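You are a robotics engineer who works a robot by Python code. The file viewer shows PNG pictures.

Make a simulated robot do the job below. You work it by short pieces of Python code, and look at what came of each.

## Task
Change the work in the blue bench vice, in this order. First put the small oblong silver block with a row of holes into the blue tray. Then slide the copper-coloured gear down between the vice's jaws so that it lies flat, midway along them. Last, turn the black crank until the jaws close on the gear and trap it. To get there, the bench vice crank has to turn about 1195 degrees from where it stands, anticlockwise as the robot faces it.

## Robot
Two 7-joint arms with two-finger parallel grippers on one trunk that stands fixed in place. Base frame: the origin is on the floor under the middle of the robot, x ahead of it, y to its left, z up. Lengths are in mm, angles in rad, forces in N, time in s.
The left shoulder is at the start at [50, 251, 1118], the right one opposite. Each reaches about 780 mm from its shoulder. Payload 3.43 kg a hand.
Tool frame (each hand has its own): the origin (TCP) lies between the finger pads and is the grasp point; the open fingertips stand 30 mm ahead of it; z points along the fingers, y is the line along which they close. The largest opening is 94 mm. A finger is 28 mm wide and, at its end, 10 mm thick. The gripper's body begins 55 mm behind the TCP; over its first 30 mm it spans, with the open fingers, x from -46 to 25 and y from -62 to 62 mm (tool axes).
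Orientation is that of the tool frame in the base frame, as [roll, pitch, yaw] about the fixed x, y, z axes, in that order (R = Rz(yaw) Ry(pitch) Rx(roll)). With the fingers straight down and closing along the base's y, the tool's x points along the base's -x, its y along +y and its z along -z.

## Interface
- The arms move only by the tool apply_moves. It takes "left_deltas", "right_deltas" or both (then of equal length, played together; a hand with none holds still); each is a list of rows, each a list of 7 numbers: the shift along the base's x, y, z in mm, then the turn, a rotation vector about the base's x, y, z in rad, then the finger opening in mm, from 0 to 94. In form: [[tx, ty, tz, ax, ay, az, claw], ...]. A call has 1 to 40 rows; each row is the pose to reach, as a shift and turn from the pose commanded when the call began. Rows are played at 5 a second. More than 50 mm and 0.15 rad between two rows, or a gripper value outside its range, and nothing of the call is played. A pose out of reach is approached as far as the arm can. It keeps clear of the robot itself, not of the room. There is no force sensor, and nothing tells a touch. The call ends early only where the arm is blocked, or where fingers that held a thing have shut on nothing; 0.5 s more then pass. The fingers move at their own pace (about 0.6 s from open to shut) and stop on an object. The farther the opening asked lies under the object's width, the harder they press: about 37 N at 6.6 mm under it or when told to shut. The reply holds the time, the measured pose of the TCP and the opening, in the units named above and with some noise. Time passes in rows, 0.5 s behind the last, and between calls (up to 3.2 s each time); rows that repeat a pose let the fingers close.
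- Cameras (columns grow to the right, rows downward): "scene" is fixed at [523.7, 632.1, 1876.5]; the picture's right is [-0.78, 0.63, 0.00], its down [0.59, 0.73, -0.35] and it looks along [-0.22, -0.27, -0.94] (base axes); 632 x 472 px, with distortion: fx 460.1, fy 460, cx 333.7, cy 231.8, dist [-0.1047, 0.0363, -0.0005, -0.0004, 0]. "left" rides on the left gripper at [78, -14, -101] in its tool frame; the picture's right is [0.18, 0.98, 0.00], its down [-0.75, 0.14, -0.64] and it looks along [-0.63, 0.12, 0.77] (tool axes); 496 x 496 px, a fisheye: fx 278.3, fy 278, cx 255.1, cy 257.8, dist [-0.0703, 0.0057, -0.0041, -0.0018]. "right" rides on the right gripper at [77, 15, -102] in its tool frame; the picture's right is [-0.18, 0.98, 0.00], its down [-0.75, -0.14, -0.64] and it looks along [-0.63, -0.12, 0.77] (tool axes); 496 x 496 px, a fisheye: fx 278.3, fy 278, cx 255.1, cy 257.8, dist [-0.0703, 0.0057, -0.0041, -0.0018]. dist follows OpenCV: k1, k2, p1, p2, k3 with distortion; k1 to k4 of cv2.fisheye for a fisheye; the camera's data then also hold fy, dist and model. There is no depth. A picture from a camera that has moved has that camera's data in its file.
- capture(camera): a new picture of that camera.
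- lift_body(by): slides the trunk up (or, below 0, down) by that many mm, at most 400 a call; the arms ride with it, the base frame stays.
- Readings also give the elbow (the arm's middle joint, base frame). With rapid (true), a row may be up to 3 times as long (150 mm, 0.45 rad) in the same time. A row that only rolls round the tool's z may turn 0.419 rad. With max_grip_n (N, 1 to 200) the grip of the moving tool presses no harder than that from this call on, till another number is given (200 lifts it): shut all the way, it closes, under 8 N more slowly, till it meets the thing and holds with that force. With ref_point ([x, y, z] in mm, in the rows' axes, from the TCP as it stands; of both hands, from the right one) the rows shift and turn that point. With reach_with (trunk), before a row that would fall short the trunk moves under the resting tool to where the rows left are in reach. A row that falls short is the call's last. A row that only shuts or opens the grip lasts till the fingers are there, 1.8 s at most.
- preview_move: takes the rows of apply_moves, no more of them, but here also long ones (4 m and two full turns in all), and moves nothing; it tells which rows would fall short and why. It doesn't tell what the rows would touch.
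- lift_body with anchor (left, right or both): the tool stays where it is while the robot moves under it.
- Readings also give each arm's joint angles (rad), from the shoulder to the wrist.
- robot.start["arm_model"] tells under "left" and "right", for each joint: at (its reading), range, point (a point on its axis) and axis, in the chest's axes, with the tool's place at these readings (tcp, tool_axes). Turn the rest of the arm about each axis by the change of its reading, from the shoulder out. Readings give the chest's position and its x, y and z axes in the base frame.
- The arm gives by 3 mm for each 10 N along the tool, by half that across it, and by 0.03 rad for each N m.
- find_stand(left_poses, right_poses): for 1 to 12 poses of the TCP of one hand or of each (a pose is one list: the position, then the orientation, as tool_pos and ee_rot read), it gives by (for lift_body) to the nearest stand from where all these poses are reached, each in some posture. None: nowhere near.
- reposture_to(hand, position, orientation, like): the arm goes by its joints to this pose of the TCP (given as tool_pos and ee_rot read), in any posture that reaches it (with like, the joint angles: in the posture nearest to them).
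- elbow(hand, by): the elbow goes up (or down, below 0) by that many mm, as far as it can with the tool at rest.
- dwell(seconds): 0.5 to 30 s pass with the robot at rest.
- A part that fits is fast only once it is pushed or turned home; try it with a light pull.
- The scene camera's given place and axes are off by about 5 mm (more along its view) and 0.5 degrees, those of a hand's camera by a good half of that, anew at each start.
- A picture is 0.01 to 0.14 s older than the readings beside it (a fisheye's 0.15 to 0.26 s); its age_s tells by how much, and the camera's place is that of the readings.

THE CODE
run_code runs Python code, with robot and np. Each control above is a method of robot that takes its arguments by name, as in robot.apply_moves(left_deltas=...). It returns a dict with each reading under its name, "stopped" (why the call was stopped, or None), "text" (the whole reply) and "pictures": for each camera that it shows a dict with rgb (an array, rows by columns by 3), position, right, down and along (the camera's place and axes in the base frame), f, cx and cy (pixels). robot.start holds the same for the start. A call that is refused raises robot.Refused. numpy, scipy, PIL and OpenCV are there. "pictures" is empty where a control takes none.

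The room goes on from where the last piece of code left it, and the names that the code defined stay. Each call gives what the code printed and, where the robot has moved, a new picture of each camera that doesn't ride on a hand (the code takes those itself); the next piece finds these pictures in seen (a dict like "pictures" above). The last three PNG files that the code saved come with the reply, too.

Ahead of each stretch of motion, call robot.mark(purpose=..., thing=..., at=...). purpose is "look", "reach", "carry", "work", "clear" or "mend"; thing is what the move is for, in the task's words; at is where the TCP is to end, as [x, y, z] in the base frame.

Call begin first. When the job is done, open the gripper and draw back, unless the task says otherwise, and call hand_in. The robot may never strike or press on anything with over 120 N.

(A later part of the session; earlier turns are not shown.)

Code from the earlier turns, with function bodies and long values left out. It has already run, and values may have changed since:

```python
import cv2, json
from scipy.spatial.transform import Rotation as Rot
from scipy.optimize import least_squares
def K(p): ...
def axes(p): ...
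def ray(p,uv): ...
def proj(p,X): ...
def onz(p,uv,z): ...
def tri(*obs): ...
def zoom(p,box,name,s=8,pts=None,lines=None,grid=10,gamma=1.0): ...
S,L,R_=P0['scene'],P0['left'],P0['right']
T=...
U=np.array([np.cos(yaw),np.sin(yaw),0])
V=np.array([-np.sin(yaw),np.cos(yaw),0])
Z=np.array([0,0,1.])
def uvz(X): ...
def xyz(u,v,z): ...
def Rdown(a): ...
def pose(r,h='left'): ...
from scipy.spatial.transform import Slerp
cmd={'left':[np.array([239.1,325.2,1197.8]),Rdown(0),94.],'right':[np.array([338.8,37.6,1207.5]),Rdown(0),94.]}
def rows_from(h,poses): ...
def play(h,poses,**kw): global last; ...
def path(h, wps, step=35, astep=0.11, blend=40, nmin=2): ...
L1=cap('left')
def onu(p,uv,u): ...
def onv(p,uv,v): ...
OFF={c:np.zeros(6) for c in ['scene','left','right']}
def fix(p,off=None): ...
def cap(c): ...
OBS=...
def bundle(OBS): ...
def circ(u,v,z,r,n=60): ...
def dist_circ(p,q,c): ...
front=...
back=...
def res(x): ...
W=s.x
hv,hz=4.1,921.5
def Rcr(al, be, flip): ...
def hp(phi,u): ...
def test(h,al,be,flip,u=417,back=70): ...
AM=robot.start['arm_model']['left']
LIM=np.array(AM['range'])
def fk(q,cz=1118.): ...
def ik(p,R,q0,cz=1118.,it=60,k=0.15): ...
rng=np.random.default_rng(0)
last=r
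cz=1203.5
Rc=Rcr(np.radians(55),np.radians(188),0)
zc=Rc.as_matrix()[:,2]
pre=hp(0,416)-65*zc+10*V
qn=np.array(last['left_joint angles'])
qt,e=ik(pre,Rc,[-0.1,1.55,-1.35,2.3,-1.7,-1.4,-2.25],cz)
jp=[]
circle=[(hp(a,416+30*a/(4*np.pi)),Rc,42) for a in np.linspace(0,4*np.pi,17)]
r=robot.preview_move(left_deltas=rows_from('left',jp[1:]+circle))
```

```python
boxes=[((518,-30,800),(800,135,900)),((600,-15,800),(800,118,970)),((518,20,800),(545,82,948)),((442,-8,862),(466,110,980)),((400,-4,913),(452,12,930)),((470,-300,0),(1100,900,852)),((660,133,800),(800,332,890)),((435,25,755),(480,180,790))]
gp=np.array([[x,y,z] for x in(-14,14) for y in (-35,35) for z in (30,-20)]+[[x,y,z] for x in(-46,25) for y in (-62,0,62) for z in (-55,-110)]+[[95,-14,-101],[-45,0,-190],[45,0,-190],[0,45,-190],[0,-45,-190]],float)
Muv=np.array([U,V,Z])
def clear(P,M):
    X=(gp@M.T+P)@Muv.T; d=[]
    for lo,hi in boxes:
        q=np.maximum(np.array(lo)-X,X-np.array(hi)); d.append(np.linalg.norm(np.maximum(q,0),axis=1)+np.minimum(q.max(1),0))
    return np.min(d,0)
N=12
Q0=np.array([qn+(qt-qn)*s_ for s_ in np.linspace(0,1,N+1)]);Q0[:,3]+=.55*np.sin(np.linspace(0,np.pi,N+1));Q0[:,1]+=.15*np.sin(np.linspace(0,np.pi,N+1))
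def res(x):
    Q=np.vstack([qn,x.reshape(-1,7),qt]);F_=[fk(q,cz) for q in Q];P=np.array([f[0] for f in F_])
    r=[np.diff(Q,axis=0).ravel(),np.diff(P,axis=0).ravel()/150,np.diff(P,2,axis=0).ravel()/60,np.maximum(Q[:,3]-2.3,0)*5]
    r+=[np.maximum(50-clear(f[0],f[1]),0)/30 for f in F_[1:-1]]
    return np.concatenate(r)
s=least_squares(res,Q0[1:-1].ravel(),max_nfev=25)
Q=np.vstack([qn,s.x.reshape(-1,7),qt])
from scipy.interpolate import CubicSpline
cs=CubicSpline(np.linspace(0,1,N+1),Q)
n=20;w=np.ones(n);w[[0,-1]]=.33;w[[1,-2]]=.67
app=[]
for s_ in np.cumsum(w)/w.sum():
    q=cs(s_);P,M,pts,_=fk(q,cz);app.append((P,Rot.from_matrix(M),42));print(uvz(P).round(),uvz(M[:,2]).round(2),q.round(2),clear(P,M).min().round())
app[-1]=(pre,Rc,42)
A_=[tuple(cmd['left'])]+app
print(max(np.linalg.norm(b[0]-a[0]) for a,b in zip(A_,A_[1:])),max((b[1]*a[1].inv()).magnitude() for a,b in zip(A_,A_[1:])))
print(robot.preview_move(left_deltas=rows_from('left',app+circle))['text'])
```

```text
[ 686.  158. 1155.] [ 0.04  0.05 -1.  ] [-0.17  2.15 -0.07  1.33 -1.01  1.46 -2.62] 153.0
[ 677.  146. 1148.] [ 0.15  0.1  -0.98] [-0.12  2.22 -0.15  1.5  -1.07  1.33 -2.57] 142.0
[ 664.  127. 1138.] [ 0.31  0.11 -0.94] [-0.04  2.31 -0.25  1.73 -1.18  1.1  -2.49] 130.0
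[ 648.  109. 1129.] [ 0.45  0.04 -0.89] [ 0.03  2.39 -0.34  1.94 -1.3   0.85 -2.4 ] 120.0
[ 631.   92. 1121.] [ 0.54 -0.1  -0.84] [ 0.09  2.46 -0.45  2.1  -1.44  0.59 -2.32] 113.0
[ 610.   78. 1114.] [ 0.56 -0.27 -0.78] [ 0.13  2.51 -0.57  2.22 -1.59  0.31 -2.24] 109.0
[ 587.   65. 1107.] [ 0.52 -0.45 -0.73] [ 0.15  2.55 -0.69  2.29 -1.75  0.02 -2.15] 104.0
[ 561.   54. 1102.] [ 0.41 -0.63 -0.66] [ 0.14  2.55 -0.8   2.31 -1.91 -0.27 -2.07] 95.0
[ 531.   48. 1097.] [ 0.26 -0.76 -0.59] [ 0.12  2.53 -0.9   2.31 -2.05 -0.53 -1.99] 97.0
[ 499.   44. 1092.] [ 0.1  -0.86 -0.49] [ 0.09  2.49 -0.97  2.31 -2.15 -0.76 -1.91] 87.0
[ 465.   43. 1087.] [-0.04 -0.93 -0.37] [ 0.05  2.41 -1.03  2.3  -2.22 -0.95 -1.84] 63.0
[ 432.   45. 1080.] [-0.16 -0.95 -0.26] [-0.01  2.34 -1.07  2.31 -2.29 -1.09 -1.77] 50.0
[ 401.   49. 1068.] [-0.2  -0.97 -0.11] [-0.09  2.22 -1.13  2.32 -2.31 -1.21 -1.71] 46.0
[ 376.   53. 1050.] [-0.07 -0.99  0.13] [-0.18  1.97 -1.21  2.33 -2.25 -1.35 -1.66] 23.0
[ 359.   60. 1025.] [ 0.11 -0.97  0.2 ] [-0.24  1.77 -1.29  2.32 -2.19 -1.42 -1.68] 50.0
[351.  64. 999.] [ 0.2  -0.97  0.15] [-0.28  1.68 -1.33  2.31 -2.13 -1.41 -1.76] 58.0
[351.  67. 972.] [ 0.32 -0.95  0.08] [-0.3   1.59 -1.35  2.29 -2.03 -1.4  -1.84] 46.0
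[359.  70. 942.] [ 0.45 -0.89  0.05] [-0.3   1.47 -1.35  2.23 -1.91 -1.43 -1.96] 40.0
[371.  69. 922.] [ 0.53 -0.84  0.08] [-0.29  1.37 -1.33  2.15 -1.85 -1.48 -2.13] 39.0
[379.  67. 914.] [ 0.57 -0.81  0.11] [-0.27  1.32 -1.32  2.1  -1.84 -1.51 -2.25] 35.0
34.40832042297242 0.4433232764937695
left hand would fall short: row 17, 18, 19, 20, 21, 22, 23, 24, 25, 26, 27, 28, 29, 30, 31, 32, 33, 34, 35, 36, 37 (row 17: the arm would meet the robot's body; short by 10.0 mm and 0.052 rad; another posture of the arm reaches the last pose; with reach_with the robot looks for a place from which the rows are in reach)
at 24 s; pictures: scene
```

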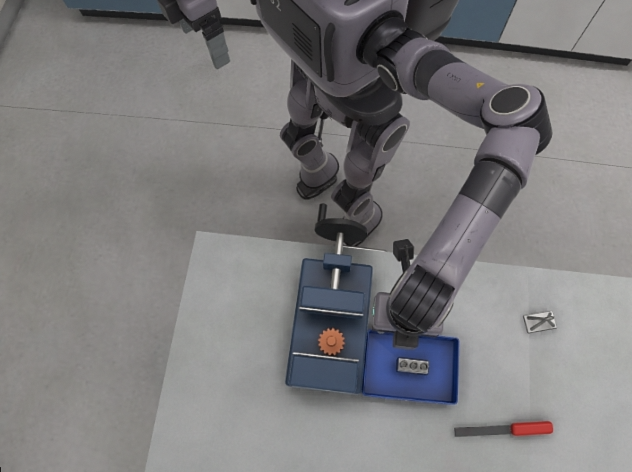

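```python
def bez(ctrl,rotend,n=18,rot0=0.0):
    w=np.ones(n);w[[0,-1]]=.33;w[[1,-2]]=.67
    ts=np.linspace(0,1,200);C=np.array(ctrl);from math import comb
    Pb=sum(comb(len(C)-1,i)*(ts**i*(1-ts)**(len(C)-1-i))[:,None]*C[i] for i in range(len(C)))
    sl_=np.r_[0,np.cumsum(np.linalg.norm(np.diff(Pb,axis=0),axis=1))];sl_/=sl_[-1]
    sp=Slerp([0,1],Rot.concatenate([cmd['left'][1],Rc]))
    return [(np.array([np.interp(x,sl_,Pb[:,i]) for i in range(3)]),sp(float(np.clip((x-rot0)/(rotend-rot0),0,1))),42) for x in np.cumsum(w)/w.sum()]
pre=xyz(400,75,916)
cands={}
for vv,zz in [(150,1080),(230,1050),(300,1000)]:
    for re in (0.75,0.88,1.0):
        ps=bez([cmd['left'][0],xyz(560,(165+vv)/2,zz),xyz(370,vv,zz-60),pre],re)
        q=qn;qs=[]
        for P,R,g in ps: q,e=ik(P,R,q,cz,it=8,k=.05);qs.append(q)
        A_=[tuple(cmd['left'])]+ps
        tx=robot.preview_move(left_deltas=rows_from('left',ps+circle))['text'];cands[vv,re]=ps
        print(vv,re,'clr',min(clear(P,R.as_matrix()).min() for P,R,g in ps).round(),round(max(np.linalg.norm(b[0]-a[0]) for a,b in zip(A_,A_[1:]))),round(max((b[1]*a[1].inv()).magnitude() for a,b in zip(A_,A_[1:])),3),q.round(2),abs(np.diff(qs,axis=0)).max().round(2),tx[:50],tx[tx.find('('):][:90])
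```

```text
150 0.75 clr -5.0 26 0.149 [ 2.17  2.57 -2.57  2.27 -0.91  0.64 -3.  ] 0.4 left hand would fall short: row 12, 13, 14, 15, 16 (row 12: the arm would meet the robot's body; short by 17.0 mm and 0.105 rad; another post
150 0.88 clr 1.0 26 0.127 [ 2.17  2.57 -2.57  2.27 -0.91  0.64 -3.  ] 0.36 left hand would fall short: row 13, 14, 15, 16, 17 (row 13: the arm would meet the robot's body; short by 18.0 mm and 0.087 rad; another post
150 1.0 clr 7.0 26 0.112 [ 2.17  2.57 -2.57  2.27 -0.91  0.64 -3.  ] 0.33 left hand would fall short: row 14, 15, 16, 17, 18 (row 14: the arm would meet the robot's body; short by 22.0 mm and 0.105 rad; another post
230 0.75 clr 13.0 28 0.149 [ 2.17  2.57 -2.57  2.27 -0.91  0.64 -3.  ] 0.43 left hand would fall short: row 12, 13, 14, 15, 16 (row 12: the arm would meet the robot's body; short by 18.0 mm and 0.105 rad; another post
230 0.88 clr 13.0 28 0.127 [ 2.17  2.57 -2.57  2.27 -0.91  0.64 -3.  ] 0.39 left hand would fall short: row 13, 14, 15, 16, 17 (row 13: the arm would meet the robot's body; short by 28.0 mm and 0.122 rad; another post
230 1.0 clr 13.0 28 0.112 [ 2.17  2.57 -2.57  2.27 -0.91  0.64 -3.  ] 0.37 left hand would fall short: row 13, 14, 15, 16, 17 (row 13: the arm would meet the robot's body; short by 7.0 mm and 0.035 rad; another postu
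300 0.75 clr 13.0 31 0.149 [ 2.17  2.57 -2.57  2.27 -0.91  0.64 -3.  ] 0.43 left hand would fall short: row 12, 13, 14, 15, 16 (row 12: the arm would meet the robot's body; short by 18.0 mm and 0.087 rad; another post
300 0.88 clr 13.0 31 0.127 [ 2.17  2.57 -2.57  2.27 -0.91  0.64 -3.  ] 0.41 left hand would fall short: row 13, 14, 15, 16, 17 (row 13: the arm would meet the robot's body; short by 31.0 mm and 0.122 rad; another post
300 1.0 clr 13.0 31 0.112 [ 2.17  2.57 -2.57  2.27 -0.91  0.64 -3.  ] 0.38 left hand would fall short: row 13, 14, 15, 16, 17 (row 13: the arm would meet the robot's body; short by 8.0 mm and 0.035 rad; another postu
at 24 s; pictures: scene
```

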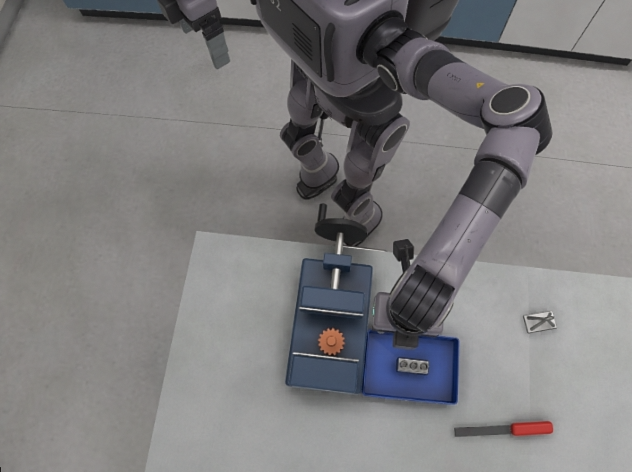

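```python
from math import comb
pre=xyz(385,70,915)
qt,e=ik(pre,Rc,qt,cz)
def jb(x,ts):
    C=np.vstack([qn,x.reshape(-1,7),qt]);m=len(C)-1
    return sum(comb(m,i)*(ts**i*(1-ts)**(m-i))[:,None]*C[i] for i in range(m+1))
ts=np.linspace(0,1,25)
def res(x):
    Q=jb(x,ts);F_=[fk(q,cz) for q in Q];P=np.array([f[0] for f in F_]);M=np.array([f[1] for f in F_])
    r=[np.diff(Q,axis=0).ravel()*.6,np.diff(P,axis=0).ravel()/150,np.diff(M,axis=0).ravel()*1.3,np.maximum(Q[:,3]-2.3,0)*2,np.maximum(Q[:,1]-2.35,0)*2,np.maximum(-2.7-Q[:,6],0)*2]
    r+=[np.maximum(min(55,32+150*(1-t_))-clear(f[0],f[1]),0)/30 for f,t_ in zip(F_[1:-1],ts[1:-1])]
    return np.concatenate(r)
x0=np.array([qn+(qt-qn)*s_ for s_ in (1/3,2/3)]);x0[:,3]+=.7;x0[:,1]+=.3
s=least_squares(res,x0.ravel(),max_nfev=60)
td=np.linspace(0,1,300);Qd=jb(s.x,td);Fd=[fk(q,cz) for q in Qd]
m=np.r_[0,np.cumsum([max(np.linalg.norm(b[0]-a[0])/40,Rot.from_matrix(b[1]@a[1].T).magnitude()/.13) for a,b in zip(Fd,Fd[1:])])]
n=int(np.ceil(m[-1]))+2;w=np.ones(n);w[[0,-1]]=.33;w[[1,-2]]=.67
app=[]
for q in jb(s.x,np.interp(np.cumsum(w)/w.sum()*m[-1],m,td)):
    P,M,pts,_=fk(q,cz);app.append((P,Rot.from_matrix(M),42));print(uvz(P).round(),uvz(M[:,2]).round(2),q.round(2),clear(P,M).min().round())
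app[-1]=(pre,Rc,42)
A_=[tuple(cmd['left'])]+app
print(n,max(np.linalg.norm(b[0]-a[0]) for a,b in zip(A_,A_[1:])),max((b[1]*a[1].inv()).magnitude() for a,b in zip(A_,A_[1:])))
print(robot.preview_move(left_deltas=rows_from('left',(app+circle)[:40]))['text'])
for ro in (-1.2,-.6,.6,1.2):
    print(ro,robot.preview_move(left_deltas=rows_from('left',app+[(pre,Rc*Rot.from_euler('z',ro),42)]))['text'][:200])
```

```text
[ 682.  155. 1156.] [-0.01 -0.04 -1.  ] [-0.17  2.09 -0.01  1.28 -0.98  1.53 -2.61] 157.0
[ 665.  134. 1153.] [-0.04 -0.11 -0.99] [-0.12  2.04  0.02  1.36 -0.99  1.53 -2.52] 156.0
[ 640.  103. 1149.] [-0.06 -0.21 -0.98] [-0.04  1.94  0.07  1.49 -1.01  1.53 -2.39] 142.0
[ 615.   73. 1145.] [-0.07 -0.3  -0.95] [ 0.03  1.84  0.1   1.62 -1.04  1.5  -2.27] 135.0
[ 591.   42. 1138.] [-0.07 -0.39 -0.92] [ 0.1   1.75  0.11  1.74 -1.07  1.45 -2.17] 126.0
[ 568.   10. 1129.] [-0.08 -0.48 -0.87] [ 0.15  1.65  0.1   1.85 -1.12  1.38 -2.09] 117.0
[ 546.  -21. 1119.] [-0.09 -0.57 -0.82] [ 0.19  1.56  0.06  1.96 -1.17  1.28 -2.04] 111.0
[ 523.  -51. 1107.] [-0.1  -0.65 -0.75] [ 0.21  1.48  0.01  2.04 -1.23  1.16 -2.  ] 98.0
[ 499.  -80. 1095.] [-0.13 -0.73 -0.67] [ 0.22  1.4  -0.06  2.12 -1.29  1.03 -1.99] 99.0
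[ 473. -108. 1083.] [-0.16 -0.8  -0.58] [ 0.22  1.34 -0.14  2.18 -1.35  0.87 -1.99] 86.0
[ 445. -131. 1071.] [-0.19 -0.86 -0.47] [ 0.21  1.27 -0.23  2.24 -1.42  0.71 -2.  ] 75.0
[ 417. -149. 1060.] [-0.21 -0.91 -0.35] [ 0.18  1.22 -0.34  2.28 -1.49  0.53 -2.03] 66.0
[ 390. -161. 1050.] [-0.21 -0.95 -0.23] [ 0.15  1.18 -0.46  2.31 -1.56  0.33 -2.07] 56.0
[ 364. -165. 1039.] [-0.19 -0.98 -0.1 ] [ 0.11  1.14 -0.58  2.33 -1.63  0.12 -2.12] 53.0
[ 342. -161. 1026.] [-0.14 -0.99  0.01] [ 0.06  1.11 -0.72  2.34 -1.7  -0.11 -2.17] 51.0
[ 324. -148. 1011.] [-0.06 -0.99  0.1 ] [ 0.    1.09 -0.86  2.34 -1.77 -0.35 -2.23] 52.0
[ 313. -125.  992.] [ 0.06 -0.99  0.15] [-0.06  1.09 -0.99  2.33 -1.82 -0.59 -2.29] 58.0
[308. -93. 972.] [ 0.18 -0.97  0.17] [-0.12  1.1  -1.11  2.3  -1.87 -0.82 -2.33] 69.0
[310. -58. 953.] [ 0.3  -0.94  0.16] [-0.17  1.13 -1.2   2.27 -1.89 -1.02 -2.35] 63.0
[318. -22. 937.] [ 0.39 -0.91  0.13] [-0.22  1.16 -1.26  2.23 -1.9  -1.18 -2.35] 70.0
[332.  12. 924.] [ 0.47 -0.88  0.11] [-0.25  1.21 -1.3   2.19 -1.9  -1.32 -2.33] 49.0
[355.  44. 917.] [ 0.53 -0.84  0.11] [-0.28  1.27 -1.31  2.14 -1.87 -1.43 -2.29] 34.0
[374.  62. 915.] [ 0.56 -0.82  0.11] [-0.29  1.31 -1.3   2.11 -1.85 -1.49 -2.25] 37.0
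[385.  70. 915.] [ 0.57 -0.81  0.11] [-0.3   1.33 -1.29  2.1  -1.84 -1.51 -2.22] 28.0
24 39.80236668063979 0.12932274539023683
left hand would fall short: row 13, 14, 15, 16, 17, 18, 19, 20, 21 (row 13: joint 1, 7 at its end (1 is at the shoulder); short by 27.0 mm and 0.105 rad; another posture of the arm reaches the last pose; with reach_with the robot looks for a place from which the rows are in reach)
-1.2 left hand would fall short: row 13, 14, 15, 16, 17, 18, 19, 20, 21 (row 13: joint 1, 7 at its end (1 is at the shoulder); short by 27.0 mm and 0.105 rad; another posture of the arm reaches the last po
-0.6 left hand would fall short: row 13, 14, 15, 16, 17, 18, 19, 20, 21 (row 13: joint 1, 7 at its end (1 is at the shoulder); short by 27.0 mm and 0.105 rad; another posture of the arm reaches the last po
0.6 left hand would fall short: row 13, 14, 15, 16, 17, 18, 19, 20, 21 (row 13: joint 1, 7 at its end (1 is at the shoulder); short by 27.0 mm and 0.105 rad; another posture of the arm reaches the last po
1.2 left hand would fall short: row 13, 14, 15, 16, 17, 18, 19, 20, 21 (row 13: joint 1, 7 at its end (1 is at the shoulder); short by 27.0 mm and 0.105 rad; another posture of the arm reaches the last po
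at 24 s; pictures: scene
```

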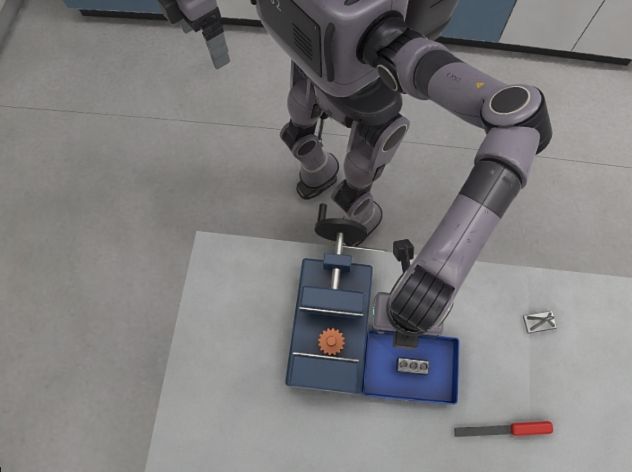

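```python
import time; t0=time.time()
p0_,R0_=cmd['left'][0],cmd['left'][1]
def arc(pm,Rm,dense=60):
    t=np.linspace(0,1,dense)[:,None]
    pc=2*pm-.5*(p0_+pre); P=(1-t)**2*p0_+2*t*(1-t)*pc+t**2*pre
    a=(R0_*Rm.inv()).as_rotvec();b=(Rc*Rm.inv()).as_rotvec();c=-.5*(a+b)
    Rr=Rot.from_rotvec((1-t)**2*a+2*t*(1-t)*c+t**2*b)*Rm
    return P,Rr
def cub(x,dense=50):
    t=np.linspace(0,1,dense)[:,None];Bs=[(1-t)**3,3*t*(1-t)**2,3*t*t*(1-t),t**3]
    P=Bs[0]*p0_+Bs[1]*xyz(*x[0:3])+Bs[2]*xyz(*x[3:6])+Bs[3]*pre
    Rr=Rot.from_rotvec(Bs[1]*xyz(*x[6:9])+Bs[2]*xyz(*x[9:12])+Bs[3]*(Rc*R0_.inv()).as_rotvec())*R0_
    return P,Rr
def metric(P,Rr): return np.r_[0,np.cumsum(np.hypot(np.linalg.norm(np.diff(P,axis=0),axis=1)/46,(Rr[1:]*Rr[:-1].inv()).magnitude()/.145))]
def sample(P,Rr):
    m=metric(P,Rr);n=int(np.ceil(m[-1]))+2;w=np.ones(n);w[[0,-1]]=.33;w[[1,-2]]=.67
    xs=np.minimum(np.cumsum(w)/w.sum()*m[-1],m[-1]);sp=Slerp(m,Rr)
    return [(np.array([np.interp(x,m,P[:,i]) for i in range(3)]),sp(x),42) for x in xs]
print(uvz((Rc*R0_.inv()).as_rotvec()))
C=[]
for i in range(2500):
    x=np.r_[rng.uniform([330,100,880],[700,380,1150]),rng.uniform([250,80,760],[400,350,1000]),rng.uniform([-.6,-.9,-.7],[.3,.3,.3]),rng.uniform([-1.4,-1.2,-.7],[.2,.3,.7])]
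    P,Rr=cub(x,30);Ms=Rr.as_matrix()
    ok=True
    for j in list(range(14,30))+list(range(5,14)):
        if clear(P[j],Ms[j]).min()<(36 if j<27 else 26): ok=False;break
    if ok: C.append((metric(P,Rr)[-1],x))
C.sort(key=lambda a:a[0]);print(len(C),time.time()-t0)
c8=[(hp(a,416),Rc,42) for a in np.linspace(0,2*np.pi,7)]
good=[]
for m_,x in C[:160:4]:
    if time.time()-t0>100: break
    tx=robot.preview_move(left_deltas=rows_from('left',sample(*cub(x))+c8))['text']
    if 'every' in tx: good.append((m_,x))
    print(round(m_,1),x[:6].round(),x[6:].round(1),'OK' if 'every' in tx else tx[tx.find('('):][:45])
print(time.time()-t0)
```

```text
[-1.651 -0.453  0.521]
716 3.266892910003662
16.6 [ 602.  183. 1111.  296.  266.  978.] [-0.2  0.1 -0.  -1.2 -0.6  0.4] (row 13: the arm would meet the robot's body;
17.4 [ 595.  178. 1053.  282.  280.  924.] [-0.3 -0.1  0.  -0.9  0.2 -0.2] (row 14: the arm would meet the robot's body;
17.5 [ 419.  135. 1127.  295.  166.  973.] [-0.4 -0.7 -0.2 -0.7 -0.3  0.2] (row 8: joint 4 at its end (1 is at the shoul
17.5 [ 600.  143. 1087.  310.  335.  981.] [-0.   0.   0.3 -0.9 -0.1 -0.4] (row 14: the arm would meet the robot's body;
17.6 [ 476.  101. 1123.  268.  162.  978.] [-0.2 -0.3  0.1 -0.6 -0.8  0.3] (row 7: joint 4 at its end (1 is at the shoul
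17.6 [ 570.  332. 1089.  296.  203.  831.] [-0.3 -0.4  0.3 -1.3 -0.6  0.6] (row 13: the arm would meet the robot's body;
17.7 [ 537.  171. 1068.  335.  348.  899.] [-0.3 -0.7 -0.1 -1.1 -0.2  0.2] (row 13: joint 6, 7 at its end (1 is at the s
17.7 [ 478.  193. 1088.  328.  271.  977.] [-0.4 -0.3 -0.3 -0.6 -0.8  0.3] (row 10: joint 4 at its end (1 is at the shou
17.8 [639. 152. 977. 303. 325. 989.] [-0.3  0.2  0.1 -0.1 -0.1  0.2] (row 14: the arm would meet the robot's body;
17.9 [ 622.  291. 1113.  269.  214.  891.] [-0.5 -0.  -0.2 -0.4  0.1  0.3] (row 14: the arm would meet the robot's body;
17.9 [ 409.  254. 1107.  297.  196.  791.] [-0.4  0.1  0.2 -1.  -0.6  0.4] (row 12: the arm would meet the robot's body;
17.9 [440. 130. 995. 350. 338. 866.] [-0.5 -0.  -0.3 -1.1 -0.5  0.1] (row 12: joint 6, 7 at its end (1 is at the s
18.0 [476. 209. 978. 326. 270. 865.] [-0.2 -0.7 -0.2 -1.1 -0.3  0.7] (row 13: the arm would meet the robot's body;
18.0 [ 430.  265. 1105.  264.  123.  867.] [-0.3 -0.8 -0.  -1.1 -0.3  0.3] (row 9: joint 2, 4 at its end (1 is at the sh
18.1 [ 602.  152. 1133.  253.  233.  991.] [ 0.1  0.1 -0.1 -0.4 -0.3 -0.3] (row 10: joint 2, 4 at its end (1 is at the s
18.1 [ 647.  379. 1077.  259.  259.  965.] [-0.4 -0.2  0.2 -1.  -0.5 -0.1] (row 14: the arm would meet the robot's body;
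18.2 [364. 302. 897. 352. 157. 913.] [-0.2 -0.5 -0.1 -1.4 -0.2  0.1] (row 12: joint 7 at its end (1 is at the shou
18.2 [516. 304. 991. 306. 182. 888.] [ 0.  -0.4  0.1 -1.3 -0.4 -0.3] (row 12: joint 7 at its end (1 is at the shou
18.2 [ 470.  241. 1097.  287.  150.  962.] [ 0.  -0.3  0.2 -1.3 -1.  -0.2] (row 9: joint 2, 4 at its end (1 is at the sh
18.2 [ 370.  167. 1131.  304.  282.  769.] [-0.6  0.   0.  -1.  -0.6  0.4] (row 12: the arm would meet the robot's body;
18.3 [589. 340. 953. 311. 241. 933.] [ 0.1 -0.3  0.2 -1.2 -0.2 -0. ] (row 14: joint 6, 7 at its end (1 is at the s
18.3 [ 421.  283. 1105.  334.  255.  867.] [-0.   0.3  0.1 -1.4 -0.4  0. ] (row 10: joint 2 at its end (1 is at the shou
18.3 [ 475.  238. 1072.  314.  307.  957.] [-0.2  0.2 -0.2 -1.4 -1.1  0.3] (row 13: the arm would meet the robot's body;
18.3 [ 490.  292. 1082.  317.  258.  911.] [-0.2 -0.8  0.  -1.1 -0.5 -0. ] (row 12: joint 7 at its end (1 is at the shou
18.4 [ 576.  265. 1104.  296.  267.  870.] [-0.3 -0.5 -0.7 -1.  -0.2  0.7] (row 14: the arm would meet the robot's body;
18.4 [550. 214. 963. 252. 325. 895.] [ 0.1 -0.1  0.2 -1.2 -0.2  0.3] (row 14: the arm would meet the robot's body;
18.5 [ 648.  214. 1018.  281.  309.  846.] [-0.3 -0.4 -0.3 -0.4 -0.5  0.6] (row 14: joint 7 at its end (1 is at the shou
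18.5 [ 454.  281. 1042.  331.  326.  991.] [-0.5 -0.2 -0.4 -1.3 -0.5 -0.1] (row 12: joint 6, 7 at its end (1 is at the s
18.5 [ 331.  194. 1143.  352.  154.  959.] [-0.4 -0.6 -0.3 -0.5 -0.1 -0.4] (row 8: joint 4 at its end (1 is at the shoul
18.5 [ 442.  326. 1071.  307.  239.  982.] [-0.5 -0.3 -0.3 -1.4  0.1 -0.2] (row 15: the arm would meet the robot's body;
18.6 [398. 167. 981. 320. 282. 931.] [ 0.1 -0.2  0.3 -0.6 -0.2 -0.1] (row 9: joint 4 at its end (1 is at the shoul
18.6 [ 496.  305. 1094.  324.  276.  835.] [-0.3  0.1 -0.1 -0.4  0.1  0.4] (row 14: the arm would meet the robot's body;
18.6 [ 562.  160. 1085.  285.  288.  876.] [-0.5 -0.8  0.3 -0.3 -0.5 -0.3] (row 9: joint 2, 4 at its end (1 is at the sh
18.6 [ 403.  222. 1118.  321.  331.  884.] [-0.6 -0.2  0.2 -0.1  0.1  0.5] (row 13: the arm would meet the robot's body;
18.7 [ 614.  161. 1036.  257.  342.  899.] [-0.3  0.2 -0.  -1.3  0.2 -0.4] (row 13: joint 6, 7 at its end (1 is at the s
18.7 [ 648.  163. 1145.  264.  288.  927.] [-0.2 -0.4  0.1 -0.6 -0.9 -0.6] (row 11: joint 4, 7 at its end (1 is at the s
18.7 [505. 278. 911. 328. 319. 951.] [-0.3 -0.4 -0.3 -0.7 -0.6  0. ] (row 10: joint 7 at its end (1 is at the shou
18.7 [ 393.  150. 1066.  289.  204.  988.] [ 0.3  0.1  0.3 -0.6 -0.2  0.1] (row 8: joint 4 at its end (1 is at the shoul
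18.8 [ 497.  258. 1143.  269.  272.  772.] [-0.2 -0.4 -0.2 -0.8  0.2  0.3] (row 14: the arm would meet the robot's body;
18.8 [ 575.  310. 1121.  255.  262.  988.] [-0.3 -0.2 -0.3 -0.2  0.  -0.1] (row 13: the arm would meet the robot's body;
13.884637355804443
at 24 s; pictures: scene
```

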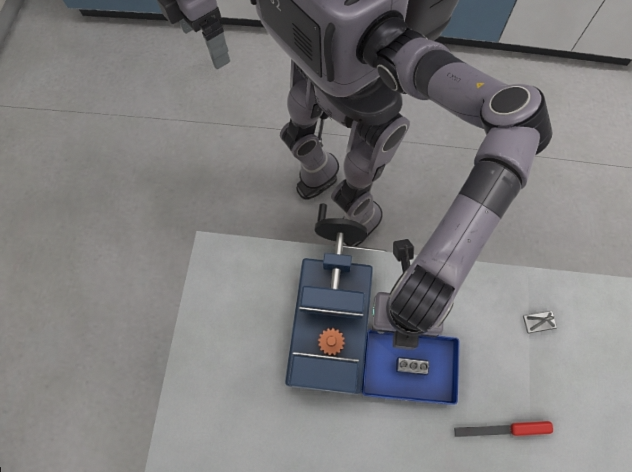

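```python
t0=time.time()
def isclear(x):
    P,Rr=cub(x,30);Ms=Rr.as_matrix()
    for j in list(range(14,30))+list(range(3,14)):
        if clear(P[j],Ms[j]).min()<(40 if j<27 else 26): return None
    return metric(P,Rr)[-1]
C=[]
for i in range(4000):
    x=np.r_[rng.uniform([450,50,950],[800,330,1150]),rng.uniform([280,0,800],[450,300,1100]),rng.uniform([-1,-1.9,-.6],[.3,-.7,.6]),rng.uniform([-1.7,-1.6,-.5],[-.2,-.2,1.])]
    m_=isclear(x)
    if m_: C.append((m_,x))
C.sort(key=lambda a:a[0]);print(len(C),time.time()-t0)
good=[];from collections import Counter;cnt=Counter()
for m_,x in C[:900:3]:
    if time.time()-t0>100: break
    ps=sample(*cub(x))
    tx=robot.preview_move(left_deltas=rows_from('left',ps+c8))['text']
    if 'every' in tx: good.append((m_,x));print(round(m_,1),x[:6].round(),x[6:].round(1),'OK')
    else: cnt[tx[tx.find('(')+8:][:25]]+=1
print(m_,cnt,time.time()-t0)
```

```text
72 2.3455541133880615
19.3 [ 526.  235. 1016.  322.  283.  933.] [ 0.2 -1.1 -0.2 -1.5 -0.3  0.1] OK
19.5 [488. 305. 999. 285. 126. 929.] [-0.7 -1.3  0.3 -1.6 -1.1  0.3] OK
22.728379182173093 Counter({' the arm would meet the r': 6, 'joint 4 at its end (1 is ': 3, ' joint 4 at its end (1 is': 3, ' joint 4, 7 at its end (1': 2, ' joint 7 at its end (1 is': 2, 'joint 2, 4 at its end (1 ': 2, ' joint 6, 7 at its end (1': 1, ' joint 2, 4 at its end (1': 1, ' joint 2, 7 at its end (1': 1, ' joint 1, 4, 7 at its end': 1}) 8.130456924438477
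at 24 s; pictures: scene
```

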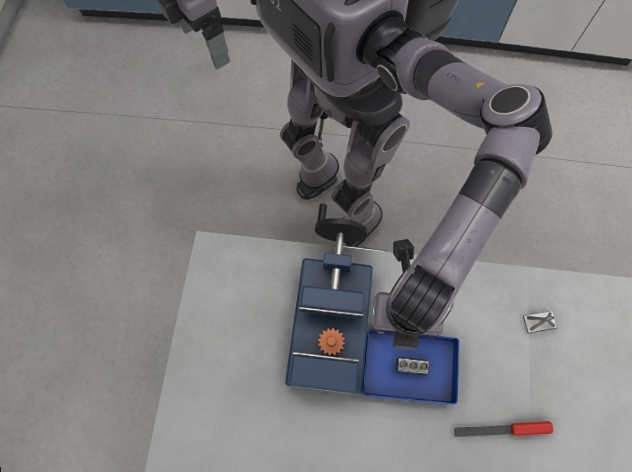

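```python
t0=time.time()
sd=np.array([45,40,35,20,40,35,.2,.2,.2,.2,.2,.2])
def okp(x): return 'every' in robot.preview_move(left_deltas=rows_from('left',sample(*cub(x))+c8[:1]))['text']
def wd(x):
    P,Rr=cub(x,30);return np.linalg.norm(P-190*Rr.as_matrix()[:,:,2]-[50,251,cz],axis=1).min()
pool=[x for _,x in good];tr=0
while time.time()-t0<50:
    x=pool[rng.integers(len(pool))]+rng.normal(size=12)*sd
    m_=isclear(x)
    if not m_ or m_>21 or wd(x)<240: continue
    tr+=1
    if okp(x): pool.append(x)
print(tr,len(pool));xm=np.mean(pool,0);print(xm.round(2),np.std(pool,0).round(2),isclear(xm),wd(xm),okp(xm))
print('robust',np.mean([okp(xm+rng.normal(size=12)*sd*.4) for i in range(20)]))
app=sample(*cub(xm));q=qn
for P,R,g in app:
    q,e=ik(P,R,q,cz,it=10,k=0);print(uvz(P).round(),uvz(R.as_matrix()[:,2]).round(2),q.round(2),round(e,3),clear(P,R.as_matrix()).min().round())
for ro in (-1.2,-.6,.6,1.2):
    print(ro,robot.preview_move(left_deltas=rows_from('left',app+[(pre,Rc*Rot.from_euler('z',ro),42)]))['text'][:140])
print(robot.preview_move(left_deltas=rows_from('left',(app+circle)[:40]))['text'])
```

```text
262 91
[578.46 189.17 974.36 285.18 386.46 914.74   0.08  -1.27   0.22  -1.46
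   0.14   0.33] [50.21 50.07 49.71 28.54 55.39 48.14  0.24  0.16  0.33  0.28  0.28  0.27] 19.893431128615347 259.37906201847255 True
robust 0.85
[ 686.  166. 1154.] [ 0.04  0.   -1.  ] [-0.12  2.11 -0.08  1.32 -1.02  1.47 -2.6 ] 0.0 154.0
[ 678.  168. 1141.] [ 0.12  0.   -0.99] [ 0.04  2.09 -0.2   1.48 -1.12  1.38 -2.5 ] 0.0 140.0
[ 662.  173. 1121.] [ 0.24 -0.   -0.97] [ 0.26  2.08 -0.42  1.69 -1.25  1.23 -2.36] 0.0 120.0
[ 644.  180. 1100.] [ 0.34 -0.02 -0.94] [ 0.43  2.14 -0.64  1.88 -1.36  1.04 -2.23] 0.0 102.0
[ 622.  188. 1078.] [ 0.42 -0.06 -0.91] [ 0.54  2.22 -0.84  2.05 -1.48  0.83 -2.1 ] 0.0 85.0
[ 598.  198. 1056.] [ 0.48 -0.11 -0.87] [ 0.61  2.3  -1.03  2.19 -1.64  0.63 -1.96] 0.0 72.0
[ 572.  209. 1036.] [ 0.52 -0.17 -0.84] [ 0.69  2.36 -1.24  2.29 -1.83  0.45 -1.83] 0.0 69.0
[ 546.  219. 1018.] [ 0.54 -0.25 -0.8 ] [ 0.79  2.41 -1.45  2.35 -1.98  0.31 -1.77] 0.0 79.0
[ 521.  228. 1002.] [ 0.54 -0.34 -0.77] [ 0.85  2.46 -1.64  2.36 -2.03  0.13 -1.79] 0.0 93.0
[496. 236. 988.] [ 0.54 -0.42 -0.73] [ 0.79  2.48 -1.79  2.35 -2.03 -0.12 -1.84] 0.0 88.0
[473. 242. 975.] [ 0.52 -0.51 -0.68] [ 0.72  2.45 -1.92  2.31 -2.08 -0.37 -1.83] 0.0 76.0
[451. 246. 964.] [ 0.5  -0.6  -0.63] [ 0.7   2.4  -2.05  2.26 -2.15 -0.57 -1.79] 0.0 67.0
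[430. 248. 954.] [ 0.48 -0.68 -0.56] [ 0.72  2.33 -2.18  2.2  -2.21 -0.75 -1.76] 0.0 63.0
[411. 246. 945.] [ 0.46 -0.75 -0.48] [ 0.77  2.26 -2.32  2.14 -2.26 -0.91 -1.74] 0.0 62.0
[394. 240. 937.] [ 0.45 -0.81 -0.38] [ 0.85  2.18 -2.46  2.08 -2.29 -1.06 -1.73] 0.0 68.0
[380. 228. 930.] [ 0.44 -0.85 -0.28] [ 0.93  2.08 -2.57  2.03 -2.26 -1.2  -1.76] 0.058 77.0
[369. 209. 924.] [ 0.44 -0.88 -0.17] [ 0.75  1.77 -2.57  2.01 -2.07 -1.51 -1.94] 0.109 85.0
[365. 181. 919.] [ 0.46 -0.89 -0.07] [ 0.64  1.57 -2.57  2.02 -1.97 -1.68 -2.03] 0.001 69.0
[367. 146. 917.] [ 0.49 -0.87  0.01] [ 0.66  1.44 -2.55  2.04 -1.89 -1.75 -2.11] 0.0 49.0
[374. 108. 915.] [ 0.53 -0.84  0.07] [ 0.67  1.34 -2.49  2.07 -1.79 -1.78 -2.19] 0.0 39.0
[381.  83. 915.] [ 0.56 -0.82  0.1 ] [ 0.69  1.28 -2.45  2.09 -1.72 -1.79 -2.25] 0.0 32.0
[385.  70. 915.] [ 0.57 -0.81  0.11] [ 0.7   1.25 -2.42  2.1  -1.68 -1.79 -2.28] 0.0 28.0
-1.2 every row is in reach
-0.6 every row is in reach
0.6 every row is in reach
1.2 left hand would fall short: row 23 (row 23: joint 7 at its end (1 is at the shoulder); short by 0.0 mm and 0.506 rad; another posture of the
every row is in reach
at 24 s; pictures: scene
```

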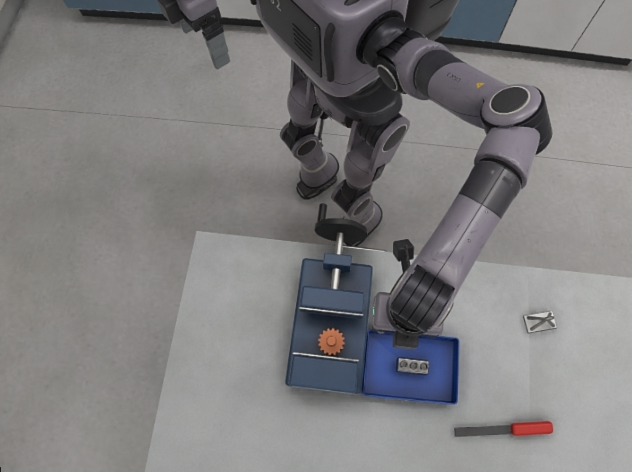

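```python
robot.mark(purpose='reach',thing='black crank',at=hp(0,416).tolist())
play('left',app); print(last['text'])
L9=cap('left');F=fix(L9)
lines=[circ(W[0],W[2],W[3],W[4]),circ(W[1],W[2],W[3],W[4]),circ(400,hv,hz,7.5),circ(W[0],hv,hz,7.5),circ(442,W[2],W[3],11)]
zoom(F,(0,0,496,496),'l.png',2,lines=lines,gamma=.7,grid=50)
```

```text
t 28.4 stopped None pos [223.8 320.7 914.9] uvz [385.02   68.519 914.9  ] err [ 0.02  -1.481 -0.1  ] rot [-0.    -0.    -0.002] grip 42.2
clock: 28.4
left_tool_pos: [223.8, 320.7, 914.9]
left_ee_rot: [-1.456, -0.08, -1.752]
left_grip_width: 42.2
left_joint angles: [0.387, 1.314, -2.051, 2.096, -1.745, -1.672, -2.26]
left_elbow: [74.4, 533.5, 1116.3]
right_tool_pos: [339.9, 36.9, 1293.1]
right_ee_rot: [3.139, 0.0, -3.141]
right_grip_width: 94.1
right_joint angles: [2.121, -0.03, -1.269, 1.276, -1.086, 1.96, -1.653]
right_elbow: [299.7, -223.1, 1367.4]
left joints allow a turn about the tool's z of: [0.698, -5.236]
trunk travel left (down, up): [-419.0, 13.0]
chest position: [-0.4, 0.1, 1204.1]
chest axes: [[1.0, 0.0, 0.0001], [0.0, 1.0, 0.0], [-0.0001, 0.0, 1.0]]
at 28 s; pictures: scene, l.png
```

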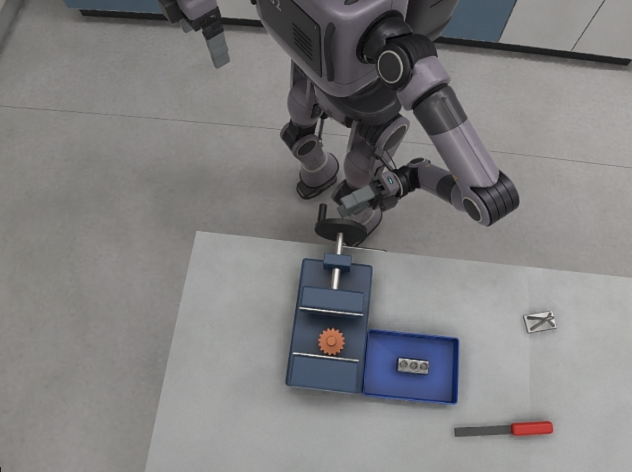

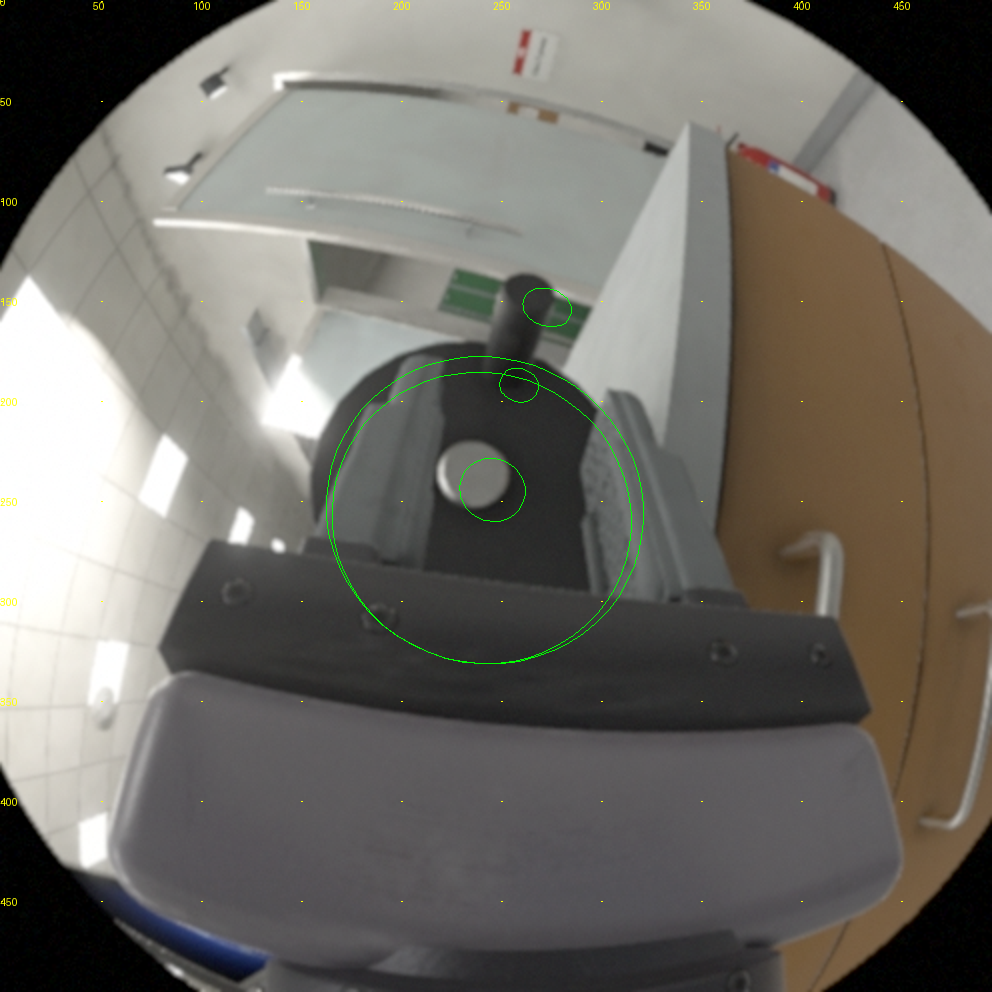

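```python
def capavg(c,n=6):
    ps=[cap(c) for i in range(n)];p=dict(ps[0])
    for k in ('position','right','down','along'): p[k]=np.mean([x[k] for x in ps],0)
    p['rgb']=np.mean([x['rgb'] for x in ps],0).astype(np.uint8); print(np.std([x['position'] for x in ps],0),np.std([x['along'] for x in ps],0)*1000);return p
L9=capavg('left')
TC=dict(L9);TC.update(position=np.array([78,-14,-101.]))
# camera in tool frame, from the first picture's data
pp,RR=pose(robot.start);Mi=RR.as_matrix().T
TC['position']=Mi@(L['position']-pp)
for k in ('right','down','along'): TC[k]=Mi@L[k]
print({k:TC[k] for k in ('position','right','down','along')})
for nm,o in (('raw',np.zeros(6)),('fit',OFF['left'])):
    print(nm,proj(fix(TC,o),[[14,22,30],[-14,22,30],[14,-22,30],[14,44,30],[-14,44,30],[14,-44,30],[0,0,20],[0,0,-4]]).round(1).tolist())
    F=fix(L9,o);print(uvz(onu(F,(235.5,236.3),442)),uvz(onu(F,(263,146),400)))
zoom(L9,(190,120,330,270),'l.png',7,gamma=.6)
zoom(L1,(150,160,370,270),'l2.png',6,gamma=.7)
```

```text
[0. 0. 0.] [0. 0. 0.]
{'position': array([  78.222,  -14.014, -101.001]), 'right': array([0.181, 0.983, 0.003]), 'down': array([-0.755,  0.141, -0.64 ]), 'along': array([-0.63 ,  0.113,  0.768])}
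raw [[300.2, 201.5], [287.6, 242.4], [218.5, 187.9], [337.3, 209.2], [322.1, 248.0], [177.9, 182.9], [255.1, 226.3], [254.9, 255.6]]
[442.     44.209 927.979] [400.     -4.328 927.803]
fit [[305.2, 195.4], [292.2, 237.5], [222.0, 181.7], [342.5, 203.3], [327.0, 243.1], [180.4, 176.8], [259.6, 220.6], [260.5, 249.7]]
[442.     47.596 929.134] [400.     1.02 928.65]
at 28 s; pictures: l.png, l2.png
```

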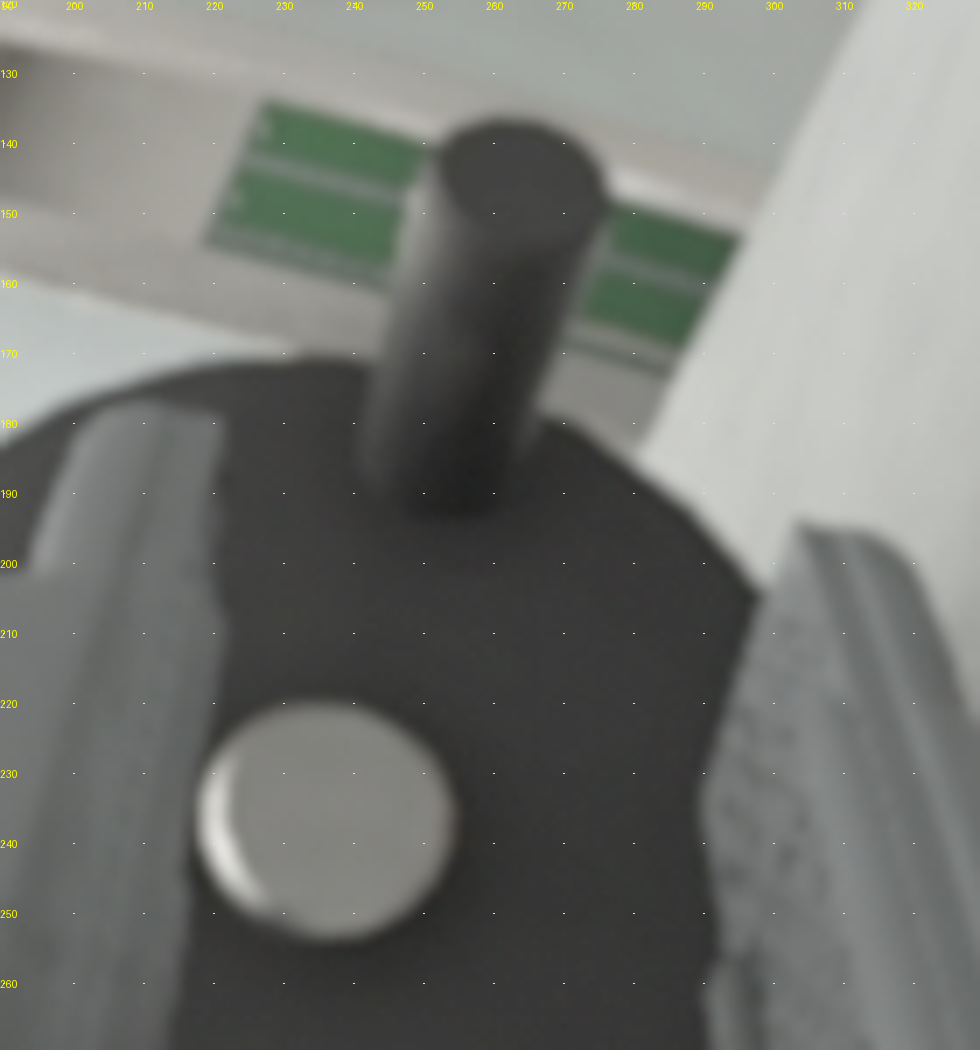

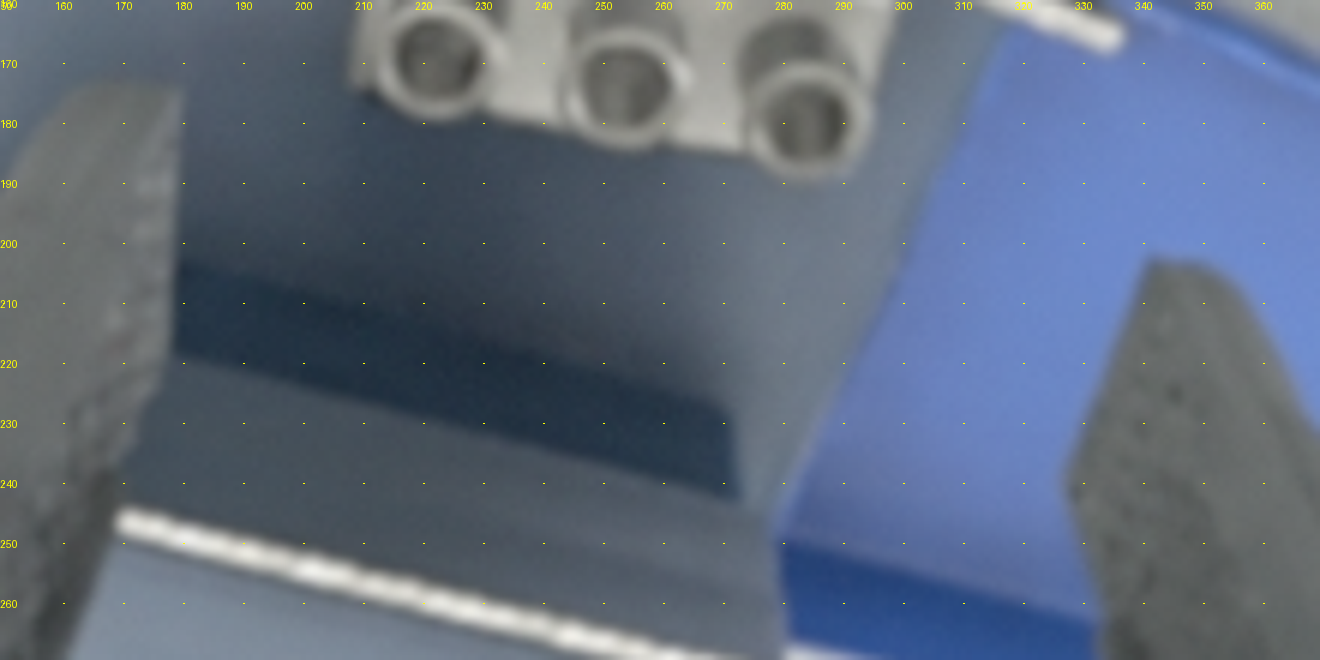

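```python
OBS['hub']=[(L,(268,150)),(R_,(440,85)),(L9,(236,236.7))]
OBS['handle_tip']=T['handle_tip'][:3]+[(L9,(264,146))]
OBS['table_corner']=T['table_corner'][:2]+[(L9,(343.5,60.5))]
FING=[([14,22,30],(304.5,194)),([-14,22,30],(292,235)),([14,-22,30],(219.5,179)),([14,44,30],(341,202.5)),([-14,44,30],(327,240)),([14,-44,30],(179.8,173.8))]
def bundle2(OBS):
    names=list(OBS); X0=np.array([tri(*OBS[n])[0] for n in names]); cams=list(OFF)
    pics=list({id(p):p for n in names for p,_ in OBS[n] if p['cam']=='left'}.values());k=18+6*len(pics)
    sig={'scene':np.array([4,4,8,.007,.007,.007]),'left':np.array([2.5,2.5,4,.005,.005,.005]),'right':np.array([3,3,4,.005,.005,.005])}
    sp=np.array([.6,.6,.6,.002,.002,.002])
    def res(x):
        off={c:x[6*i:6*i+6]*sig[c] for i,c in enumerate(cams)}; X=x[k:].reshape(-1,3); r=list(x[:k])
        ch={id(p):fix(p,off['left']+x[18+6*i:24+6*i]*sp) for i,p in enumerate(pics)}
        for n,Xi in zip(names,X):
            for p,uv in OBS[n]:
                if id(p) not in ch: ch[id(p)]=fix(p,off[p['cam']])
                r+=list((proj(ch[id(p)],Xi)[0]-uv)/0.6)
        r+=list(((proj(fix(TC,off['left']),[f[0] for f in FING])-[f[1] for f in FING])/[1.,2.]).ravel())
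        return np.array(r)
    s=least_squares(res,np.r_[np.zeros(k),X0.ravel()],loss='soft_l1',f_scale=2,max_nfev=25)
    for i,c in enumerate(cams): OFF[c]=s.x[6*i:6*i+6]*sig[c]; print(c,OFF[c][:3],np.degrees(OFF[c][3:]))
    print('rms',np.sqrt(np.mean(s.fun[k:]**2))*.6)
    out=dict(zip(names,s.x[k:].reshape(-1,3)))
    for n in names: print(n,uvz(out[n]))
    return out
OBS.pop('jawbot',None);OBS.pop('tray_nr_bot',None);OBS.pop('redtip',None)
B=bundle2(OBS)
F=fix(L9)
for du in (-3,0,3): print(uvz(onu(F,(236,236.7),443+du)),uvz(onu(F,(264,146),401+du)),uvz(onu(F,(252,185),454+du)))
PP={'S':fix(S),'L':fix(L),'R':fix(R_),'N':F}
front['N']=[(190,183.5),(205,175.5),(220,171),(238,170.5),(270,179.5),(282,187),(297,203.5),(170,201),(158,226)];back['N']=[]
def res(x):
    r=[]
    for k in PP: r+=dist_circ(PP[k],front[k],(x[0],x[2],x[3],x[4]))+(dist_circ(PP[k],back[k],(x[1],x[2],x[3],x[4])) if back[k] else [])
    return r
s=least_squares(res,[452,466,50,926,56],diff_step=1e-4);print(s.x,np.std(s.fun)); W=s.x
```

```text
scene [-0.075  0.233 -1.12 ] [ 0.063 -0.089 -0.042]
left [-2.694  3.818  2.529] [-0.137  0.239  0.234]
right [ 2.005 -0.874 -1.588] [0.193 0.064 0.073]
rms 0.9636358083539558
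post_near_l [521.641  22.256 947.342]
post_near_r [521.392  79.629 948.047]
post_far_l [543.925  21.9   948.954]
post_far_r [544.372  79.659 947.36 ]
jaw_near_l [602.654 -10.763 964.277]
handle_tip [400.079   3.93  927.098]
hub [443.364  50.226 927.632]
table_corner [ 471.679 -293.632  852.319]
gearhub [538.093 232.763 872.65 ]
gear [538.331 232.942 858.312]
tray_nr [662.873 325.616 886.182]
mp_l [648.18  -12.879 968.356]
mp_r [648.545 114.993 967.332]
fp_r [737.671 113.727 968.872]
fp_l [737.668 -12.87  967.821]
h1 [685.787  53.727 935.705]
h2 [682.951  75.077 935.784]
h3 [680.117  96.517 935.831]
screw [517.808  -9.264 877.897]
[440.     50.085 927.954] [398.      3.845 927.481] [451.      1.905 927.459]
[443.     49.021 927.962] [401.      1.387 927.48 ] [454.      0.121 927.458]
[446.     47.957 927.969] [404.     -1.072 927.479] [457.     -1.663 927.457]
[452.047 464.067  49.325 926.792  58.127] 0.9039732784348122
at 28 s; pictures: none, as the robot has not moved
```

```python
CV,CZ,CR=50.2,928.2,47.5
g=hp(0,416)
robot.mark(purpose='reach',thing='black crank',at=g.tolist())
ps=path('left',[(g,Rc,38)],step=28)
play('left',ps+[(g,Rc,0)],max_grip_n=22)
L10=cap('left');S10=cap('scene')
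zoom(L10,(130,120,380,320),'l.png',4,gamma=.6)
zoom(S10,(280,170,400,400),'s.png',5,gamma=.6)
```

```text
t 30.9 stopped None pos [292.3 296.  927.8] uvz [415.991   2.616 927.8  ] err [-0.009 -0.084 -0.4  ] rot [-0.001 -0.002 -0.002] grip 22.3
at 31 s; pictures: scene, l.png, s.png
```

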